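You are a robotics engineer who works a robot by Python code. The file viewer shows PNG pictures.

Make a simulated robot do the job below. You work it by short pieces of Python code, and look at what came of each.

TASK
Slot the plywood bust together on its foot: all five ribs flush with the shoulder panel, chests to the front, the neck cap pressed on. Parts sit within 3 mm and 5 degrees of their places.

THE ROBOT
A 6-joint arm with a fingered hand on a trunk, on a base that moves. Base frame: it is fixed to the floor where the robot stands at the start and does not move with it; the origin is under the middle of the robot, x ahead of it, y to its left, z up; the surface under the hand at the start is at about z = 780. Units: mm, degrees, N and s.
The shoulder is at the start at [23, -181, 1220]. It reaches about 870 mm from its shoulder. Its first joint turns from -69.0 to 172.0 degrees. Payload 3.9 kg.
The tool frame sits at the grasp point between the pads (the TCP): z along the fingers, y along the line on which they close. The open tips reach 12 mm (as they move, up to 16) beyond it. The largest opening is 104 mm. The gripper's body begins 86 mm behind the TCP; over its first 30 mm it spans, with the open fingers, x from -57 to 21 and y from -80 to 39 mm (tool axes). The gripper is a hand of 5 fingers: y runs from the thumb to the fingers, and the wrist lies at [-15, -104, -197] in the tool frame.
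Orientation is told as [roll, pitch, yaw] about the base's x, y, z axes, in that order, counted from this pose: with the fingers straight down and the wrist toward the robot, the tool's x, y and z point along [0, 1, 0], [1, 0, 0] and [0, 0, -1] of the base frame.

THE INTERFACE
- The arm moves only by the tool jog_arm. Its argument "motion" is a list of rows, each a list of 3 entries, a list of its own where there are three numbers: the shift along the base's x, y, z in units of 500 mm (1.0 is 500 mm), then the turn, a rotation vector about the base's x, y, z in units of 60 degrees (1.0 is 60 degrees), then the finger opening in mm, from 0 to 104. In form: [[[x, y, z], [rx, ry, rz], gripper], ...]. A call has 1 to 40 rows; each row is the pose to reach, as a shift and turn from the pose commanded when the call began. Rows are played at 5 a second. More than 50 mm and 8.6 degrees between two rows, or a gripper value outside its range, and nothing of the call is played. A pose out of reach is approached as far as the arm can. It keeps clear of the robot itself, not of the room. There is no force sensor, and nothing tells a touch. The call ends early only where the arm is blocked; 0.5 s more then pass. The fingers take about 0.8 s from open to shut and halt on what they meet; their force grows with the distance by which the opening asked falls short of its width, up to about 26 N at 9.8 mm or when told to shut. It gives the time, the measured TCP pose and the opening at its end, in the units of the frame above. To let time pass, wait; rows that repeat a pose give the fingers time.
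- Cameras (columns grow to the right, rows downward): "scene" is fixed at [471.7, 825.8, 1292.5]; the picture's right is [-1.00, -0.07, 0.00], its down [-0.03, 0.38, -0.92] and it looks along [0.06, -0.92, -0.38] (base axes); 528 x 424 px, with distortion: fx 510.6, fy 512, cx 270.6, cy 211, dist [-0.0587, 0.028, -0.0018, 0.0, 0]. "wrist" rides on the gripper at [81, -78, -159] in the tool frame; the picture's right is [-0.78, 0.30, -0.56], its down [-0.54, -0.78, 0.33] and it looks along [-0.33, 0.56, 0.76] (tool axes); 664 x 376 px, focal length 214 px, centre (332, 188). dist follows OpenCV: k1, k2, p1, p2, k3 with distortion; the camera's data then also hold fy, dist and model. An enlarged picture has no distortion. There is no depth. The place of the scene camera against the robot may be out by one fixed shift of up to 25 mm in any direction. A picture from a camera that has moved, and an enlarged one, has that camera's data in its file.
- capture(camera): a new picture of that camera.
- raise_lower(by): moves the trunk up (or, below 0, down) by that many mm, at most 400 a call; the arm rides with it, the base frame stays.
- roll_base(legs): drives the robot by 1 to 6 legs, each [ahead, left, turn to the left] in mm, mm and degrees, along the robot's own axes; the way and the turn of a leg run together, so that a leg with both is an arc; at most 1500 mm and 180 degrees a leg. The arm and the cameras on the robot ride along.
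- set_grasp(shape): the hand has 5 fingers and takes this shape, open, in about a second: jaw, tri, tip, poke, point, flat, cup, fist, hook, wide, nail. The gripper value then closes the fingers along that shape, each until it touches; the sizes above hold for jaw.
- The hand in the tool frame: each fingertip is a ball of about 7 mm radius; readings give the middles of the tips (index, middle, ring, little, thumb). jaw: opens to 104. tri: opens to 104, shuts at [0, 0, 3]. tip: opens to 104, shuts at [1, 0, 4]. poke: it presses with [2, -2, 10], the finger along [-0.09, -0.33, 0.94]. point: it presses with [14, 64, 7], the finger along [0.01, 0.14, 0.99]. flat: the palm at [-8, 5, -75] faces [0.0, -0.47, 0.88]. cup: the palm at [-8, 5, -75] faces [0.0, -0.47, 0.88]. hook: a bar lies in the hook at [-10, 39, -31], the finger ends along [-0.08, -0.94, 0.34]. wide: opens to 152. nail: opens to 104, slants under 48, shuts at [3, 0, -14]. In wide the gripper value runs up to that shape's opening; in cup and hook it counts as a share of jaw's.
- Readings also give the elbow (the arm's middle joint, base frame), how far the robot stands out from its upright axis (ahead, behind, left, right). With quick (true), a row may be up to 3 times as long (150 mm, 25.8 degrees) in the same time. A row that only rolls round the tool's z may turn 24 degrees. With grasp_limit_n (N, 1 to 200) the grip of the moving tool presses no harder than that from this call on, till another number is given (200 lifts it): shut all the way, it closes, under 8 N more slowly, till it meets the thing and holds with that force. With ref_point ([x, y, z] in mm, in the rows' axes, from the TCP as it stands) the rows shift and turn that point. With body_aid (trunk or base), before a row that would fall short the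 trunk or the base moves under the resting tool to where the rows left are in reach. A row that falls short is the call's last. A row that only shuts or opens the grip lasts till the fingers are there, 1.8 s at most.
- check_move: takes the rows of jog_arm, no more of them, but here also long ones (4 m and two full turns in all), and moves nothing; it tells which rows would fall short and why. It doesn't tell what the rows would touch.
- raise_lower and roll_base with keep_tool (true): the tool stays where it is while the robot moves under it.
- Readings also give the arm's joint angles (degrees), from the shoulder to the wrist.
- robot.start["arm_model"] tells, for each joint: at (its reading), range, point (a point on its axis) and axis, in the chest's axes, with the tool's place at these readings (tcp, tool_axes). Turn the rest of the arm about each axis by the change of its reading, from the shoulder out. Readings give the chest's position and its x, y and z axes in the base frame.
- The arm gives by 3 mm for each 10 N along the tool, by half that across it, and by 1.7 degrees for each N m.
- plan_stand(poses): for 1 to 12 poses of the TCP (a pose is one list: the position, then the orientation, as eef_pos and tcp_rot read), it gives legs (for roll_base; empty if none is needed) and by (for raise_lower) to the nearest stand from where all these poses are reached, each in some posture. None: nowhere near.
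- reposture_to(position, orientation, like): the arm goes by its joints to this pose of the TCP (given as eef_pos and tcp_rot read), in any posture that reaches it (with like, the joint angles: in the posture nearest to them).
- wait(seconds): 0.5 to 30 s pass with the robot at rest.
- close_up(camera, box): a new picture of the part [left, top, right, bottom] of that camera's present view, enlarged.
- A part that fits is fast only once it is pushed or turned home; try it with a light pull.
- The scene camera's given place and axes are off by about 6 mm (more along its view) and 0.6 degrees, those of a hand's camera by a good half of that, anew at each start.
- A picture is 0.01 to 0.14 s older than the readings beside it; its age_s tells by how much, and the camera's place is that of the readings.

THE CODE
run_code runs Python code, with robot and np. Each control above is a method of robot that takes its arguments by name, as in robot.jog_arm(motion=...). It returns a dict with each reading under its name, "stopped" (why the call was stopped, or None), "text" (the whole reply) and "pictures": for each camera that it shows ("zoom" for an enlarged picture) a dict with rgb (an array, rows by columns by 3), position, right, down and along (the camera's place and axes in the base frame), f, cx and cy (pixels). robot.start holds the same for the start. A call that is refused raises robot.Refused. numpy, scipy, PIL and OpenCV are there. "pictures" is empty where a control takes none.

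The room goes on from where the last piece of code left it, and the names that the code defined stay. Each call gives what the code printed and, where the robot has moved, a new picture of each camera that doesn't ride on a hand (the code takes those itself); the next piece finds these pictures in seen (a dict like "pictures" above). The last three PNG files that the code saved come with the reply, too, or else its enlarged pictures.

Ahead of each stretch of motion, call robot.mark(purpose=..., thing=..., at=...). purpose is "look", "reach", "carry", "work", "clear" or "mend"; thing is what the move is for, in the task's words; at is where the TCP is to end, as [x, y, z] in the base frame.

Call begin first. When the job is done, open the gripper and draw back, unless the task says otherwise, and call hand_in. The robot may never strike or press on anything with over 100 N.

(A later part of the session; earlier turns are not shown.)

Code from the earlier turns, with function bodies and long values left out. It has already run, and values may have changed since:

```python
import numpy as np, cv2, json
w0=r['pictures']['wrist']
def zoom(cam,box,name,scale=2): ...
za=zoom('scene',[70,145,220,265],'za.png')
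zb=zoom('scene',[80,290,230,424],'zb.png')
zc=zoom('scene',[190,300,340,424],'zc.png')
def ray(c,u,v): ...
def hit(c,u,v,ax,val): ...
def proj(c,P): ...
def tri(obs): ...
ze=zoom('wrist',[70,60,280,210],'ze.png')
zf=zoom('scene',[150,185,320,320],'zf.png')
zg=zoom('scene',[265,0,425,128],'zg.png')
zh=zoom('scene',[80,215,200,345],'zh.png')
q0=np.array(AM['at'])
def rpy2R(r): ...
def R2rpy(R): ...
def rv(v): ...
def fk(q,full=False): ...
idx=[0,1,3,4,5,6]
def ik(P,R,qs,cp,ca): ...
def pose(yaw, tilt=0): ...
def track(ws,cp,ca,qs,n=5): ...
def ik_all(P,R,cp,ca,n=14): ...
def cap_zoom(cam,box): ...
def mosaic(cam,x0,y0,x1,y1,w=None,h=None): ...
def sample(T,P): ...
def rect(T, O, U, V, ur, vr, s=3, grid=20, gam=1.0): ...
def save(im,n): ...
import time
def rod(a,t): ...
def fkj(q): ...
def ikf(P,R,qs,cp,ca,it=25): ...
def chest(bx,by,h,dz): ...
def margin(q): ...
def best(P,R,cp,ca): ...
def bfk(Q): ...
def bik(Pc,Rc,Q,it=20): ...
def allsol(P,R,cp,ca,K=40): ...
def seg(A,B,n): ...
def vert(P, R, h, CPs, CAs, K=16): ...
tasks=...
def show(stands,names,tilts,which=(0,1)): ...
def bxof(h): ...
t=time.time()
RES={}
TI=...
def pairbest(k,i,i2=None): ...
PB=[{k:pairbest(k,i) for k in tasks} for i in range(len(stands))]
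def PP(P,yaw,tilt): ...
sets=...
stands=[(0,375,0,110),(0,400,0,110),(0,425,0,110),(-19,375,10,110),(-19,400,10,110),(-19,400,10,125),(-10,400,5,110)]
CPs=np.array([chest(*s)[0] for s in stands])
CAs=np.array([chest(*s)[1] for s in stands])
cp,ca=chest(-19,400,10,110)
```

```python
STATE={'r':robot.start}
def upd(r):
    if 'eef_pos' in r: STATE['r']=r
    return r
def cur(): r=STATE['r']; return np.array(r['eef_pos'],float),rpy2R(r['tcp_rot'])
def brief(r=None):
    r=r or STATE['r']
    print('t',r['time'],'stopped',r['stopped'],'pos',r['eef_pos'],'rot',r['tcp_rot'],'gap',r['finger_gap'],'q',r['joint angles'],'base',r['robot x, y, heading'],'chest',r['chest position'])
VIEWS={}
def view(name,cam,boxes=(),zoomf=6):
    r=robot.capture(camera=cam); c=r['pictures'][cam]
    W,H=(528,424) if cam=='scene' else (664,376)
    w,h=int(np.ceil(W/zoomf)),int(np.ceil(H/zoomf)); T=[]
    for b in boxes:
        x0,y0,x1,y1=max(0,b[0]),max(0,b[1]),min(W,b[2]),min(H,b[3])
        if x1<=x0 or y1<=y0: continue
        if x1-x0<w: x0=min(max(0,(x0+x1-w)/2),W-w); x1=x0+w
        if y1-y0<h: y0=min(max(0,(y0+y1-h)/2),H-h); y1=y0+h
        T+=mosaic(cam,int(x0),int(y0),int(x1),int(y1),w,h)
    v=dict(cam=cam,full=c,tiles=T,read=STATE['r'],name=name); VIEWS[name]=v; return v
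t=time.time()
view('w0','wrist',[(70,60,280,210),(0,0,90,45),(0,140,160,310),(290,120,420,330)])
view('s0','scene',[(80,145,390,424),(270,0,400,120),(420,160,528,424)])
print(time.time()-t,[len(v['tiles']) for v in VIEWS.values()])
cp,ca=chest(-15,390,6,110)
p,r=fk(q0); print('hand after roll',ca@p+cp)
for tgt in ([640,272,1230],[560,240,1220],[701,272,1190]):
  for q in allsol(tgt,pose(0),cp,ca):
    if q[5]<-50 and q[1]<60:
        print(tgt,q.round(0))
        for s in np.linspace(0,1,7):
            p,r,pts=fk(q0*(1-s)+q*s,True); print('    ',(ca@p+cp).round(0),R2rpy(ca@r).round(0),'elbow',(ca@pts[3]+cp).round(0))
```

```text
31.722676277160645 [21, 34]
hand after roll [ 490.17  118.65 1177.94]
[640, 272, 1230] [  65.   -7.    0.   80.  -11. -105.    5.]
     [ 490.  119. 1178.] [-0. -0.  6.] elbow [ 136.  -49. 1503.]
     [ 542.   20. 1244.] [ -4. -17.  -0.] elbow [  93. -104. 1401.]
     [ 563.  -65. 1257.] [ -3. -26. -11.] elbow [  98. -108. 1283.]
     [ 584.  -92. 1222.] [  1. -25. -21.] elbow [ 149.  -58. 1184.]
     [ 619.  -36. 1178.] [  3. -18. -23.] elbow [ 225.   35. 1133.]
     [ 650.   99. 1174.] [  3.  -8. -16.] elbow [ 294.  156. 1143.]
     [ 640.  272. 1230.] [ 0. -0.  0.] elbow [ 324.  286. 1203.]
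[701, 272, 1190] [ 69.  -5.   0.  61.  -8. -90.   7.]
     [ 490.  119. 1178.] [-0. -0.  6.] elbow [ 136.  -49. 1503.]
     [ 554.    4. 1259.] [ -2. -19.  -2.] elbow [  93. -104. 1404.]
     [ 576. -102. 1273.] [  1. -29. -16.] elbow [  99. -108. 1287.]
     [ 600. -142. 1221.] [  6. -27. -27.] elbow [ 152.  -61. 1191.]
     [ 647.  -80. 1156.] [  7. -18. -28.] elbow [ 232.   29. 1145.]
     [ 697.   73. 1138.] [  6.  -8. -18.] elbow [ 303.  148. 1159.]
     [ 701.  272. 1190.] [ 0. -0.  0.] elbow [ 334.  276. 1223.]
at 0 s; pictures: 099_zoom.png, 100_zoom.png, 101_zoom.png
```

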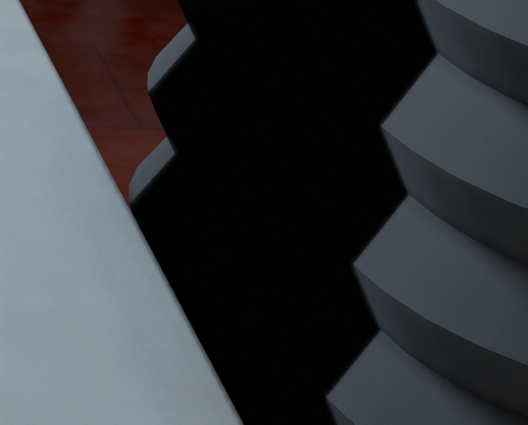

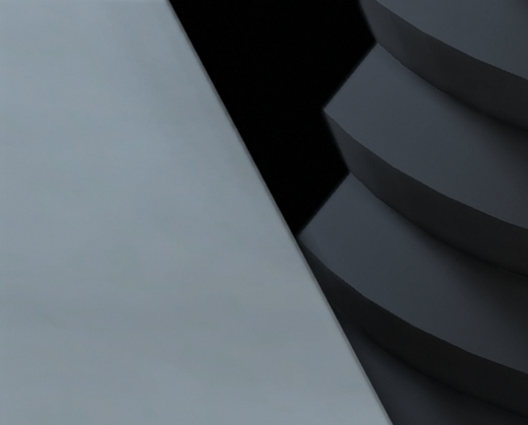

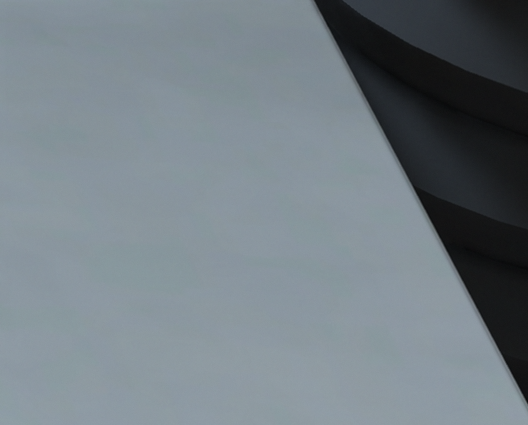

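```python
robot.mark(purpose='reach',thing='shoulder panel',at=[701,272,1110])
r=upd(robot.raise_lower(by=110)); brief()
r=upd(robot.roll_base(legs=[[-15,390,6]])); brief(); print(r['text'])
v=view('w1','wrist')
save(cv2.resize(v['full']['rgb'],None,fx=2,fy=2,interpolation=cv2.INTER_CUBIC),'w1.png')
```

```text
t 2.0 stopped None pos [476.0, -327.3, 1173.8] rot [0.2, 0.2, 0.0] gap 103.5 q [-19.4, 128.5, 0.0, 126.0, 64.1, -28.8, 72.7] base [-0.5, -1.4, -0.1] chest [-29.3, -4.5, 1331.3]
t 5.2 stopped None pos [470.8, 106.4, 1176.4] rot [0.2, 0.1, 6.0] gap 103.6 q [-19.1, 128.5, 0.0, 126.0, 64.4, -28.9, 72.4] base [-34.3, 383.9, 6.2] chest [-64.0, 375.0, 1331.9]
time: 5.2
eef_pos: [470.8, 106.4, 1176.4]
tcp_rot: [0.2, 0.1, 6.0]
finger_gap: 103.6
shape: jaw
fingertips: [[6.1, 57.7, 3.3], [-11.3, 59.0, 4.0], [-27.9, 58.3, -0.2], [-42.9, 56.9, -19.1], [0.0, -59.3, 2.2]]
joint angles: [-19.1, 128.5, 0.0, 126.0, 64.4, -28.9, 72.4]
elbow: [117.1, -42.8, 1514.8]
trunk travel left (down, up): [-434.0, 23.0]
robot x, y, heading: [-34.3, 383.9, 6.2]
stands out: [551.0, 284.0, 284.0, 527.0]
chest position: [-64.0, 375.0, 1331.9]
chest axes: [[0.9944, 0.1055, -0.0021], [-0.1055, 0.9944, 0.0042], [0.0025, -0.0039, 1.0]]
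at 5 s; pictures: scene, w1.png
```

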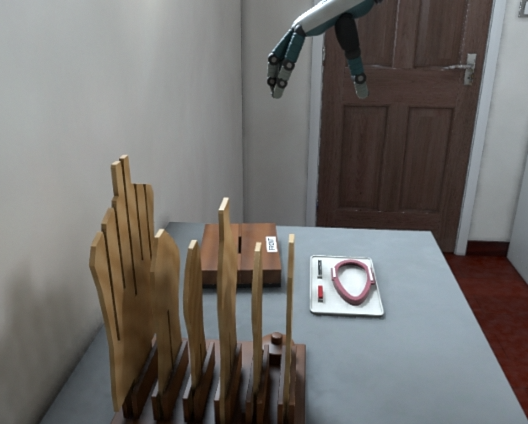

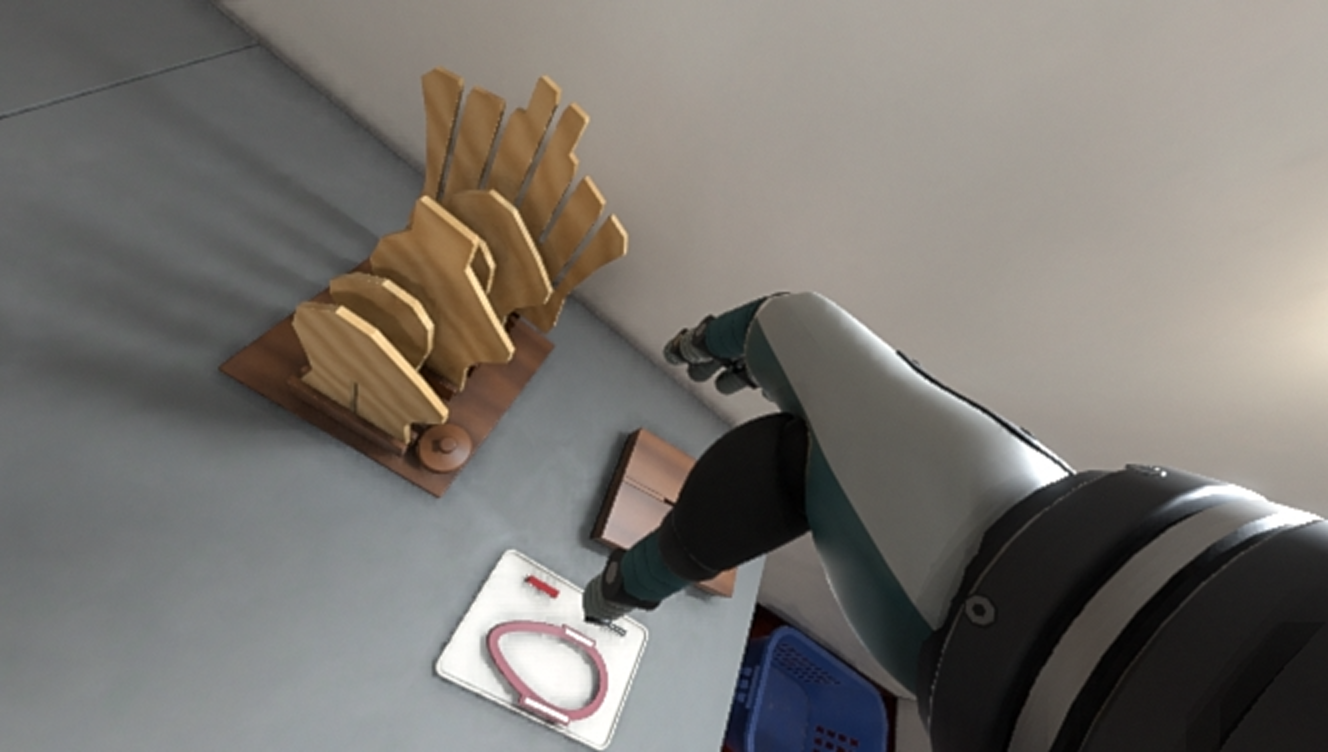

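```python
view('w1','wrist',[(105,25,320,250),(210,205,390,376)])
view('s1','scene',[(260,0,380,105)])
def merged(v,box,s,gam=1.0):
    # undistorted picture of box (in full-picture pinhole pixels) at scale s
    c=v['full']; f=c['f']
    cam=dict(position=c['position'],right=c['right'],down=c['down'],along=c['along'],f=f*s,cx=(c['cx']-box[0])*s,cy=(c['cy']-box[1])*s)
    W,H=int((box[2]-box[0])*s),int((box[3]-box[1])*s)
    xs=(np.arange(W)+0.5-cam['cx'])/cam['f']; ys=(np.arange(H)+0.5-cam['cy'])/cam['f']
    Mi=np.linalg.inv(np.array([c['right'],c['down'],c['along']]))
    D=np.stack([np.tile(xs,(H,1)),np.tile(ys[:,None],(1,W)),np.ones((H,W))],-1)@Mi.T
    P=np.array(c['position'])+D*500
    im=sample(v['tiles'],P) if v['tiles'] else np.zeros((H,W,3),np.uint8)
    k=im.sum(2)==0
    if k.any(): im[k]=sample([c],P)[k]
    if gam!=1: im=(255*(im/255.)**gam).astype(np.uint8)
    cam['rgb']=np.ascontiguousarray(im); return cam
m1=merged(VIEWS['w1'],(105,25,320,250),5,0.8); save(m1['rgb'],'a.png')
m2=merged(VIEWS['w1'],(210,205,390,376),5,0.8); save(m2['rgb'],'b.png')
m3=merged(VIEWS['s0'],(190,190,390,330),6,0.8); save(m3['rgb'],'c.png')
```

```text
at 5 s; pictures: a.png, b.png, c.png
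```

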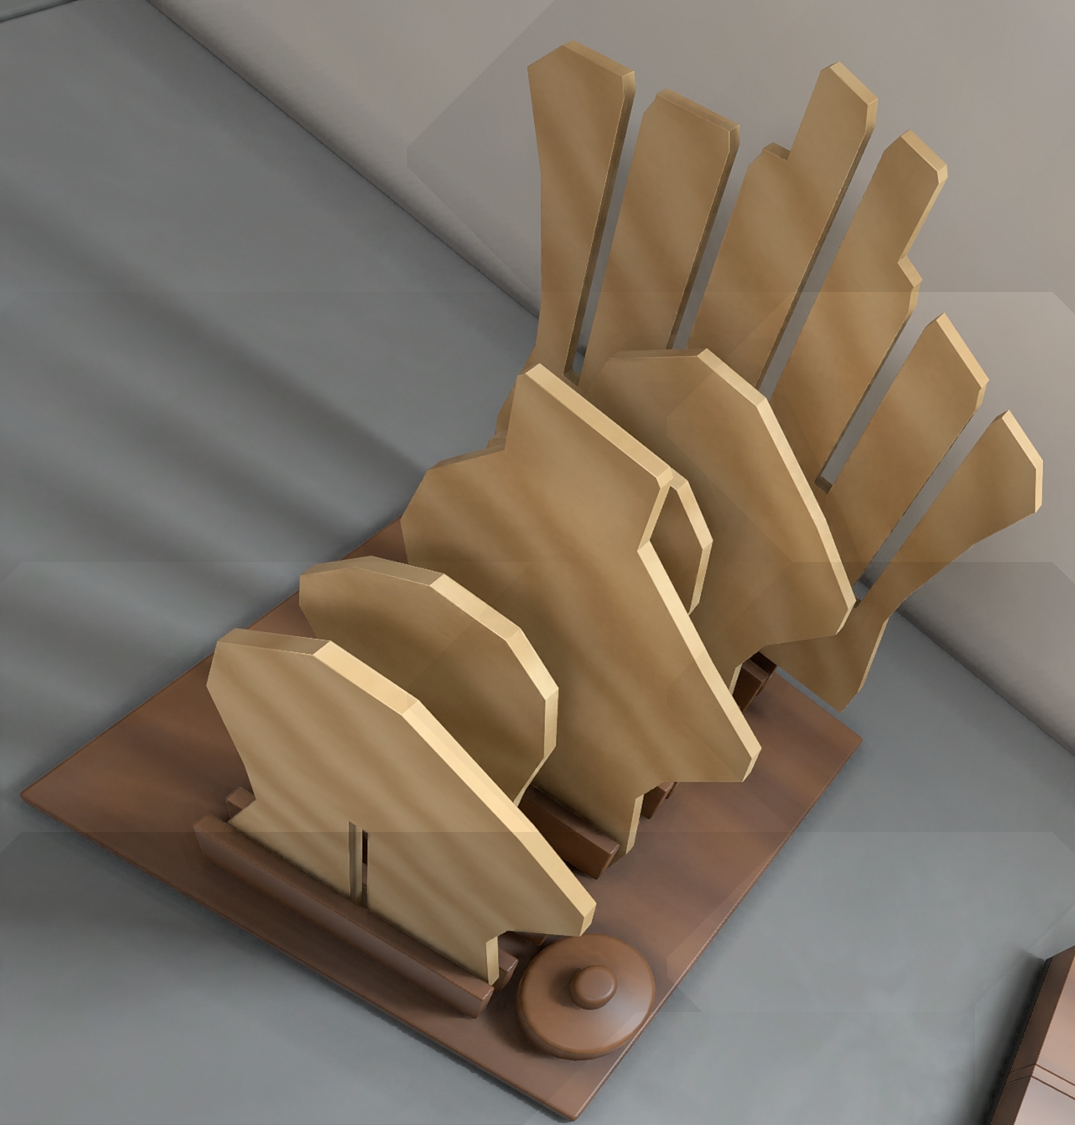

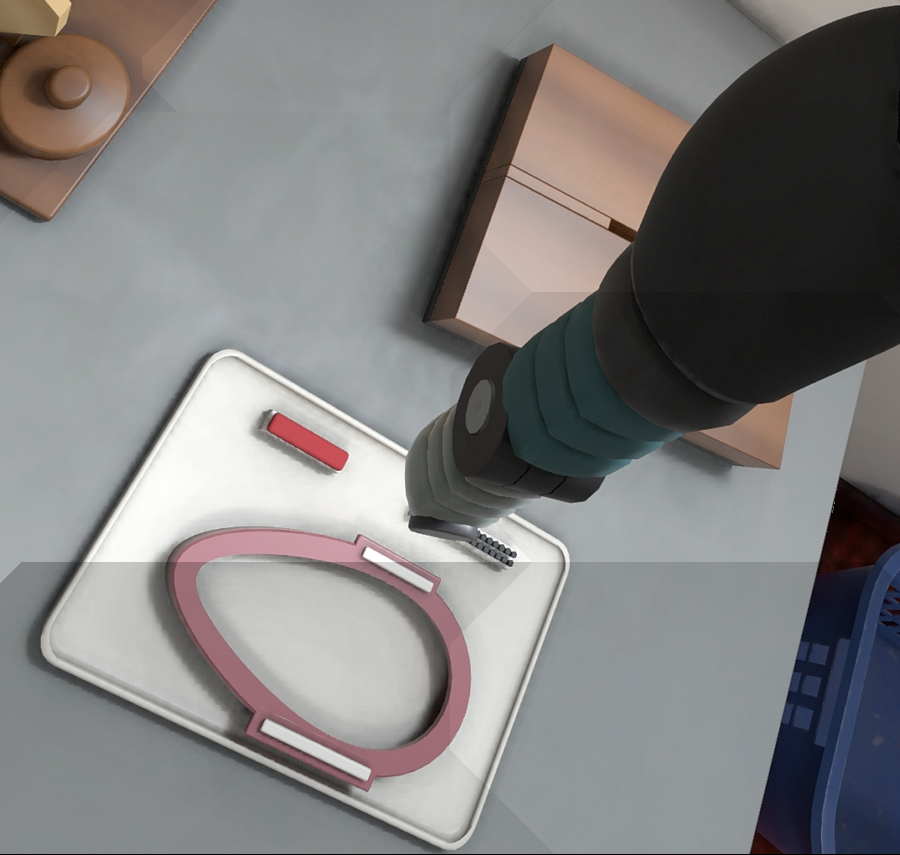

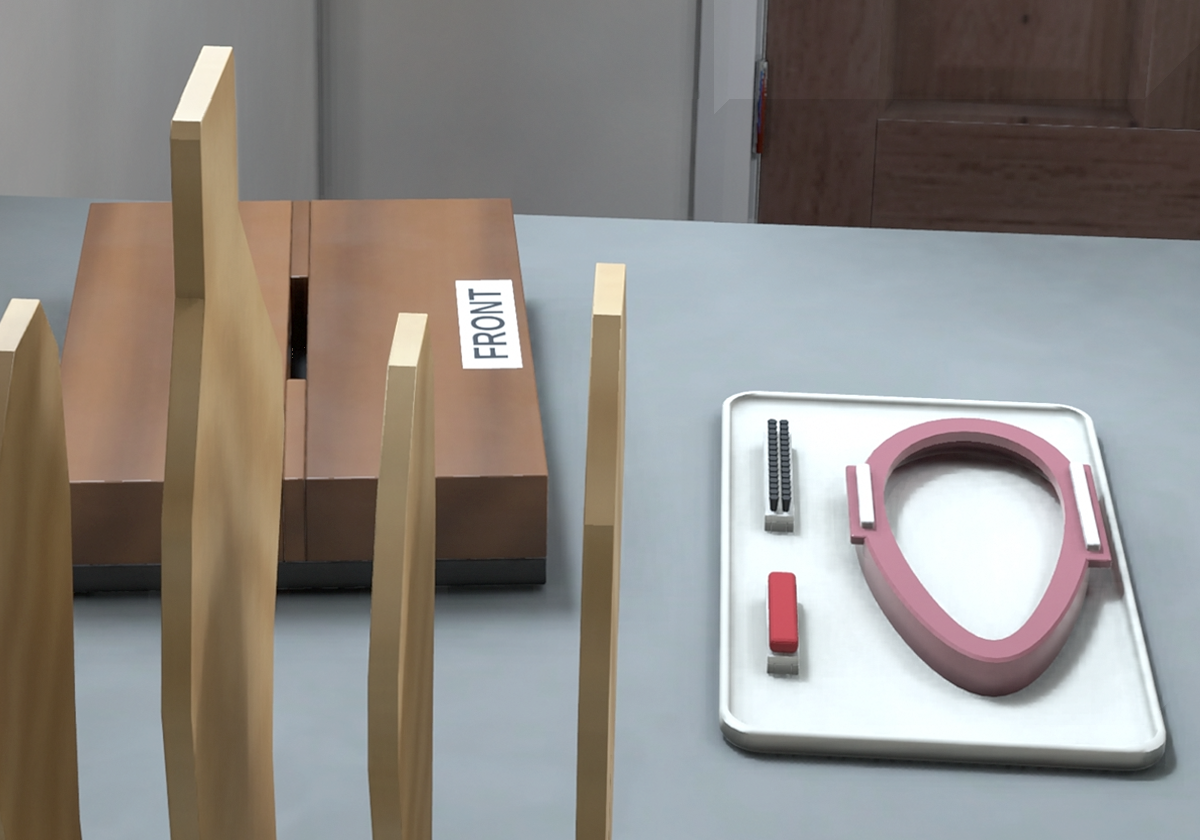

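```python
lib=r'''
import numpy as np, cv2
from scipy.optimize import least_squares
from scipy.spatial.transform import Rotation as Rot
from scipy.ndimage import gaussian_filter1d
def rvv(v): return cv2.Rodrigues(np.radians(np.array(v,float)))[0]
def campose(v,p):
    c=v['full']; pos=np.array(c['position'],float); Rm=np.array([c['right'],c['down'],c['along']],float).T
    if v['cam']=='scene': return pos+p['cs'][:3], rvv(p['cs'][3:])@Rm
    pos=pos+Rm@p['cw'][:3]; Rm=Rm@rvv(p['cw'][3:])
    j=p.get('j_'+v['name'])
    if j is not None: pos=pos+j[:3]; Rm=rvv(j[3:])@Rm
    return pos,Rm
def norm_xy(v,p,X):
    pos,Rm=campose(v,p); q=(X-pos)@Rm; return q[...,:2]/q[...,2:]
def pix2n(c,u,w): return np.array([(u-c['cx'])/c['f'],(w-c['cy'])/c['f']])
def solve(p,free,resfn,loss='soft_l1',fs=1.0,ret=False,nfev=30):
    # free: {name:(sigma array, prior mean or None)} ; sigma 0 = fixed
    keys=[];x0=[];sg=[];mu=[]
    for k,s in free.items():
        m=None
        if isinstance(s,tuple): s,m=s
        s=np.broadcast_to(np.array(s,float),p[k].shape).ravel(); m=p[k].ravel() if m is None else np.broadcast_to(np.array(m,float),p[k].shape).ravel()
        for i in range(p[k].size):
            if s[i]>0: keys.append((k,i));x0.append(p[k].ravel()[i]);sg.append(s[i]);mu.append(m[i])
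    x0,sg,mu=map(np.array,(x0,sg,mu))
    def put(x):
        q=dict(p)
        for k in free: q[k]=p[k].copy()
        for (k,i),a in zip(keys,x): q[k].ravel()[i]=a
        return q
    x=x0.copy()
    for it in range(nfev):
        r=resfn(put(x)); J=np.empty((len(r),len(x)))
        for i in range(len(x)):
            d=np.zeros(len(x));d[i]=1e-3; J[:,i]=(resfn(put(x+d))-r)/1e-3
        dx=np.zeros(len(x))
        for k in range(6):
            rr=r+J@dx; w=1/(1+(rr/fs)**2) if loss=='cauchy' else 1/np.sqrt(1+(rr/fs)**2)
            H=(J*w[:,None]).T@J+np.diag(1/sg**2); g=(J*w[:,None]).T@r+(x-mu)/sg**2
            dx=-np.linalg.solve(H,g)
        x=x+dx
        if np.abs(dx).max()<0.01: break
    q=put(x); sd={k:np.zeros(p[k].shape) for k in free}
    for (k,i),a in zip(keys,np.sqrt(np.diag(np.linalg.inv(H)))): sd[k].ravel()[i]=a
    return q,sd,resfn(q)
'''
open('lib1.py','w').write(lib); exec(lib)
W0,W1,S0=VIEWS['w0'],VIEWS['w1'],VIEWS['s0']
h=lambda a,b:(a/2,b/2)
PTS={'pa':[(W1,m1,528,67),(S0,zh,*h(233,333))],'pb':[(W1,m1,563,46),(S0,zh,*h(243,206))],
'pc':[(W1,m1,1034,511),(S0,za,*h(592,342))],'pd':[(W1,m1,1035,465),(S0,za,*h(570,277))],
'r1a':[(W1,m1,312,655),(S0,m3,624,316)],'r1b':[(W1,m1,402,715),(S0,m3,626,264)],
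'r2a':[(W1,m1,431,586),(S0,m3,418,366)],'r2b':[(W1,m1,508,638),(S0,m3,427,314)],
'r3a':[(W1,m1,526,373),(S0,m3,202,122)],'r3b':[(W1,m1,658,481),(S0,m3,233,47)],
'r5a':[(W1,m1,696,357),(S0,m3,13,351)],'r5b':[(W1,m1,755,406),(S0,m3,38,299)],
'fpp':[(W1,m2,554,44),(W0,ze,*h(546,54))],'fmp':[(W1,m2,456,318),(W0,ze,*h(195,367)),(S0,m3,547,475)],
'fmm':[(W1,m2,780,468),(W0,ze,*h(961,686)),(S0,m3,510,198)],'fpm':[(W0,ze,*h(1115,377)),(S0,m3,91,203)],
'k1':[(W1,m1,862,739),(W0,w0,*h(147,20)),(S0,zb,*h(530,292))],'k2':[(W1,m1,577,1116),(S0,zc,*h(803,300))]}
P={'cs':np.zeros(6),'cw':np.zeros(6)}
for k,o in PTS.items(): P['X'+k]=tri([(c,a,b) for v,c,a,b in o])[0]
m4=merged(VIEWS['s1'],(260,0,380,105),6,0.8); save(m4['rgb'],'a.png')
TIPS=[(S0,robot.start,0,zg,143/2,742/2),(S0,robot.start,4,zg,483/2,746/2)]
def tipW(r,i): return np.array(r['eef_pos'])+rpy2R(r['tcp_rot'])@np.array(r['fingertips'][i])
def ptres(p):
    R=[]
    for k,o in PTS.items():
        for v,c,a,b in o: R.append((norm_xy(v,p,p['X'+k])-pix2n(c,a,b))*(1284 if v['cam']=='wrist' else 3000)/1.5)
    for v,r,i,c,a,b in TIPS: R.append((norm_xy(v,p,tipW(r,i))-pix2n(c,a,b))*3000/3)
    return np.concatenate(R)
CS_PR=(np.array([15,15,15,.5,.5,.5]),np.zeros(6)); CW_PR=(np.array([2.5,2.5,2.5,.3,.3,.3]),np.zeros(6))
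free={'cs':CS_PR,'cw':CW_PR}; free.update({'X'+k:1000 for k in PTS})
P,sd,r=solve(P,free,ptres)
for k in P: print(k,P[k],sd[k])
print(r.reshape(-1,2).round(1).tolist())
for i in (0,1,4): print(i,norm_xy(S0,P,tipW(STATE['r'],i))*m4['f']+[m4['cx'],m4['cy']])
```

```text
cs [16.84  0.74 -9.57 -0.48  0.2   0.15] [2.55 3.88 3.31 0.18 0.24 0.14]
cw [ 1.01 -2.15  0.43  0.02 -0.15  0.38] [1.93 1.76 1.79 0.18 0.19 0.13]
Xpa [ 698.21  383.21 1038.23] [2.27 2.82 2.65]
Xpb [ 698.47  373.05 1055.24] [2.23 2.8  2.61]
Xpc [ 698.67  167.5  1038.96] [1.88 2.72 2.2 ]
Xpd [ 698.67  177.99 1056.41] [1.88 2.7  2.2 ]
Xr1a [ 498.19  286.07 1026.33] [1.73 2.56 2.31]
Xr1b [ 498.43  261.73 1026.38] [1.69 2.54 2.25]
Xr2a [ 538.55  285.85 1013.81] [1.83 2.6  2.34]
Xr2b [ 539.03  262.2  1014.02] [1.79 2.59 2.28]
Xr3a [ 578.67  294.34 1067.82] [1.84 2.61 2.28]
Xr3b [ 578.57  253.4  1067.58] [1.77 2.58 2.19]
Xr5a [ 626.54  258.38 1000.6 ] [2.   2.79 2.41]
Xr5b [ 626.32  234.01 1001.21] [1.95 2.8  2.35]
Xfpp [682.94  -8.19 823.08] [1.97 2.94 1.97]
Xfmp [525.9  -27.03 821.76] [1.81 2.77 1.57]
Xfmm [ 552.35 -244.39  822.5 ] [1.56 2.67 1.24]
Xfpm [ 709.51 -225.13  823.06] [1.67 2.85 1.59]
Xk1 [723.29 154.74 787.55] [2.31 3.13 2.26]
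Xk2 [478.34 154.29 786.69] [2.14 2.72 2.38]
[[0.4, -0.5], [0.3, 0.3], [0.6, -0.7], [0.4, 0.4], [0.3, -0.4], [0.2, 0.3], [0.1, -0.1], [0.0, 0.1], [0.2, -0.2], [0.3, 0.1], [0.3, -0.3], [0.4, 0.1], [0.2, -0.2], [0.2, 0.1], [-0.3, 0.3], [-0.4, -0.2], [-0.3, 0.3], [-0.3, -0.2], [0.5, -0.5], [0.5, 0.3], [-2.5, 120.5], [-1.4, -0.7], [-2.5, 118.4], [-1.4, -0.7], [0.3, -0.3], [-0.2, 0.2], [-1.6, -0.6], [0.5, -0.3], [2.2, -0.3], [0.1, 0.3], [-0.0, -0.1], [-0.2, 0.1], [0.5, -0.6], [0.6, 0.5], [0.4, 2.9], [-0.6, 0.3], [-1.5, -0.2], [-0.1, 0.1], [-0.1, -0.0], [-0.3, 0.6], [-0.2, -0.9]]
0 [109.81 554.92]
1 [100.63 546.52]
4 [614.29 544.46]
at 5 s; pictures: a.png
```

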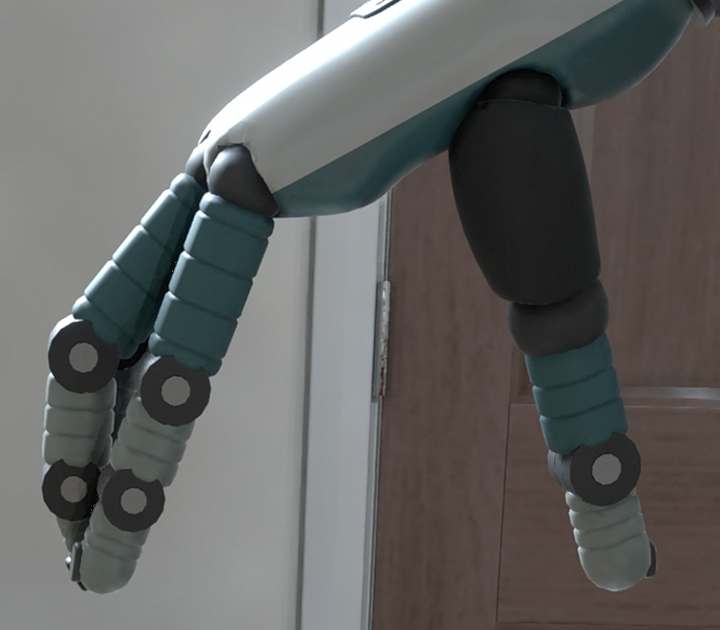

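```python
PTS['r5a']=[(W1,m1,696,357),(S0,zf,*h(57,330))];PTS['r5b']=[(W1,m1,755,406),(S0,zf,*h(91,280))]
PTS['r4b']=[(W1,m1,678,488),(S0,m3,38,299)];P['Xr4b']=np.array([618,262,1014.])
R1=STATE['r']; TIPS+=[(S0,R1,0,m4,109,563),(S0,R1,4,m4,614,558)]
free={'cs':CS_PR,'cw':CW_PR}; free.update({'X'+k:1000 for k in PTS})
P,sd,r=solve(P,free,ptres)
for k in P: print(k,P[k],sd[k])
print(np.abs(r).max(),r[-8:])
def ctiles(v,p):
    pos,Rm=campose(v,p); return [dict(t,position=pos,right=Rm[:,0],down=Rm[:,1],along=Rm[:,2]) for t in v['tiles']]
save(np.hstack([rect(ctiles(S0,P),[698.5,0,0],[0,1,0],[0,0,1],(160,400),(790,1130),3,gam=0.7),rect(ctiles(W1,P),[698.5,0,0],[0,1,0],[0,0,1],(160,400),(790,1130),3,gam=0.7)]),'a.png')
save(np.hstack([rect(ctiles(W1,P),[x,0,0],[0,1,0],[0,0,1],(180,350),(790,1090),3,gam=0.7) for x in (498.4,538.6,578.6)]),'b.png')
save(np.hstack([rect(ctiles(S0,P),[x,0,0],[0,1,0],[0,0,1],(180,350),(790,1090),3,gam=0.7) for x in (658.5,618.6,578.6)]),'c.png')
```

```text
cs [15.42 -2.2  -6.31 -0.34  0.27  0.25] [1.29 3.14 1.48 0.1  0.22 0.1 ]
cw [ 2.16 -2.44 -1.13  0.04 -0.19  0.38] [1.65 1.64 1.09 0.15 0.18 0.12]
Xpa [ 696.69  382.64 1040.97] [1.39 2.51 1.38]
Xpb [ 696.96  372.51 1057.92] [1.35 2.49 1.35]
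Xpc [ 697.58  167.58 1041.19] [1.15 2.44 1.23]
Xpd [ 697.57  178.04 1058.64] [1.13 2.43 1.22]
Xr1a [ 497.45  285.71 1029.18] [1.02 2.31 1.05]
Xr1b [ 497.73  261.46 1029.17] [1.   2.29 1.03]
Xr2a [ 537.67  285.52 1016.64] [1.1  2.34 1.09]
Xr2b [ 538.19  261.96 1016.78] [1.08 2.32 1.06]
Xr3a [ 577.69  293.99 1070.47] [1.03 2.35 1.05]
Xr3b [ 577.66  253.19 1070.13] [0.98 2.33 1.01]
Xr5a [ 657.49  286.54 1029.88] [1.25 2.43 1.24]
Xr5b [ 657.33  262.85 1029.87] [1.22 2.41 1.21]
Xfpp [682.58  -7.99 824.97] [1.52 2.58 1.36]
Xfmp [525.49 -26.97 823.81] [1.34 2.43 0.86]
Xfmm [ 552.2  -244.35  823.87] [1.2  2.37 1.03]
Xfpm [ 709.33 -224.96  824.32] [1.33 2.5  1.3 ]
Xk1 [722.54 154.74 789.81] [1.75 2.74 1.33]
Xk2 [477.64 154.42 789.7 ] [1.63 2.42 1.41]
Xr4b [ 618.08  262.45 1017.2 ] [1.18 2.38 1.15]
3.2435272983265544 [-0.1   1.36  0.29 -0.04 -0.36  0.08 -0.03 -1.56]
at 5 s; pictures: a.png, b.png, c.png
```

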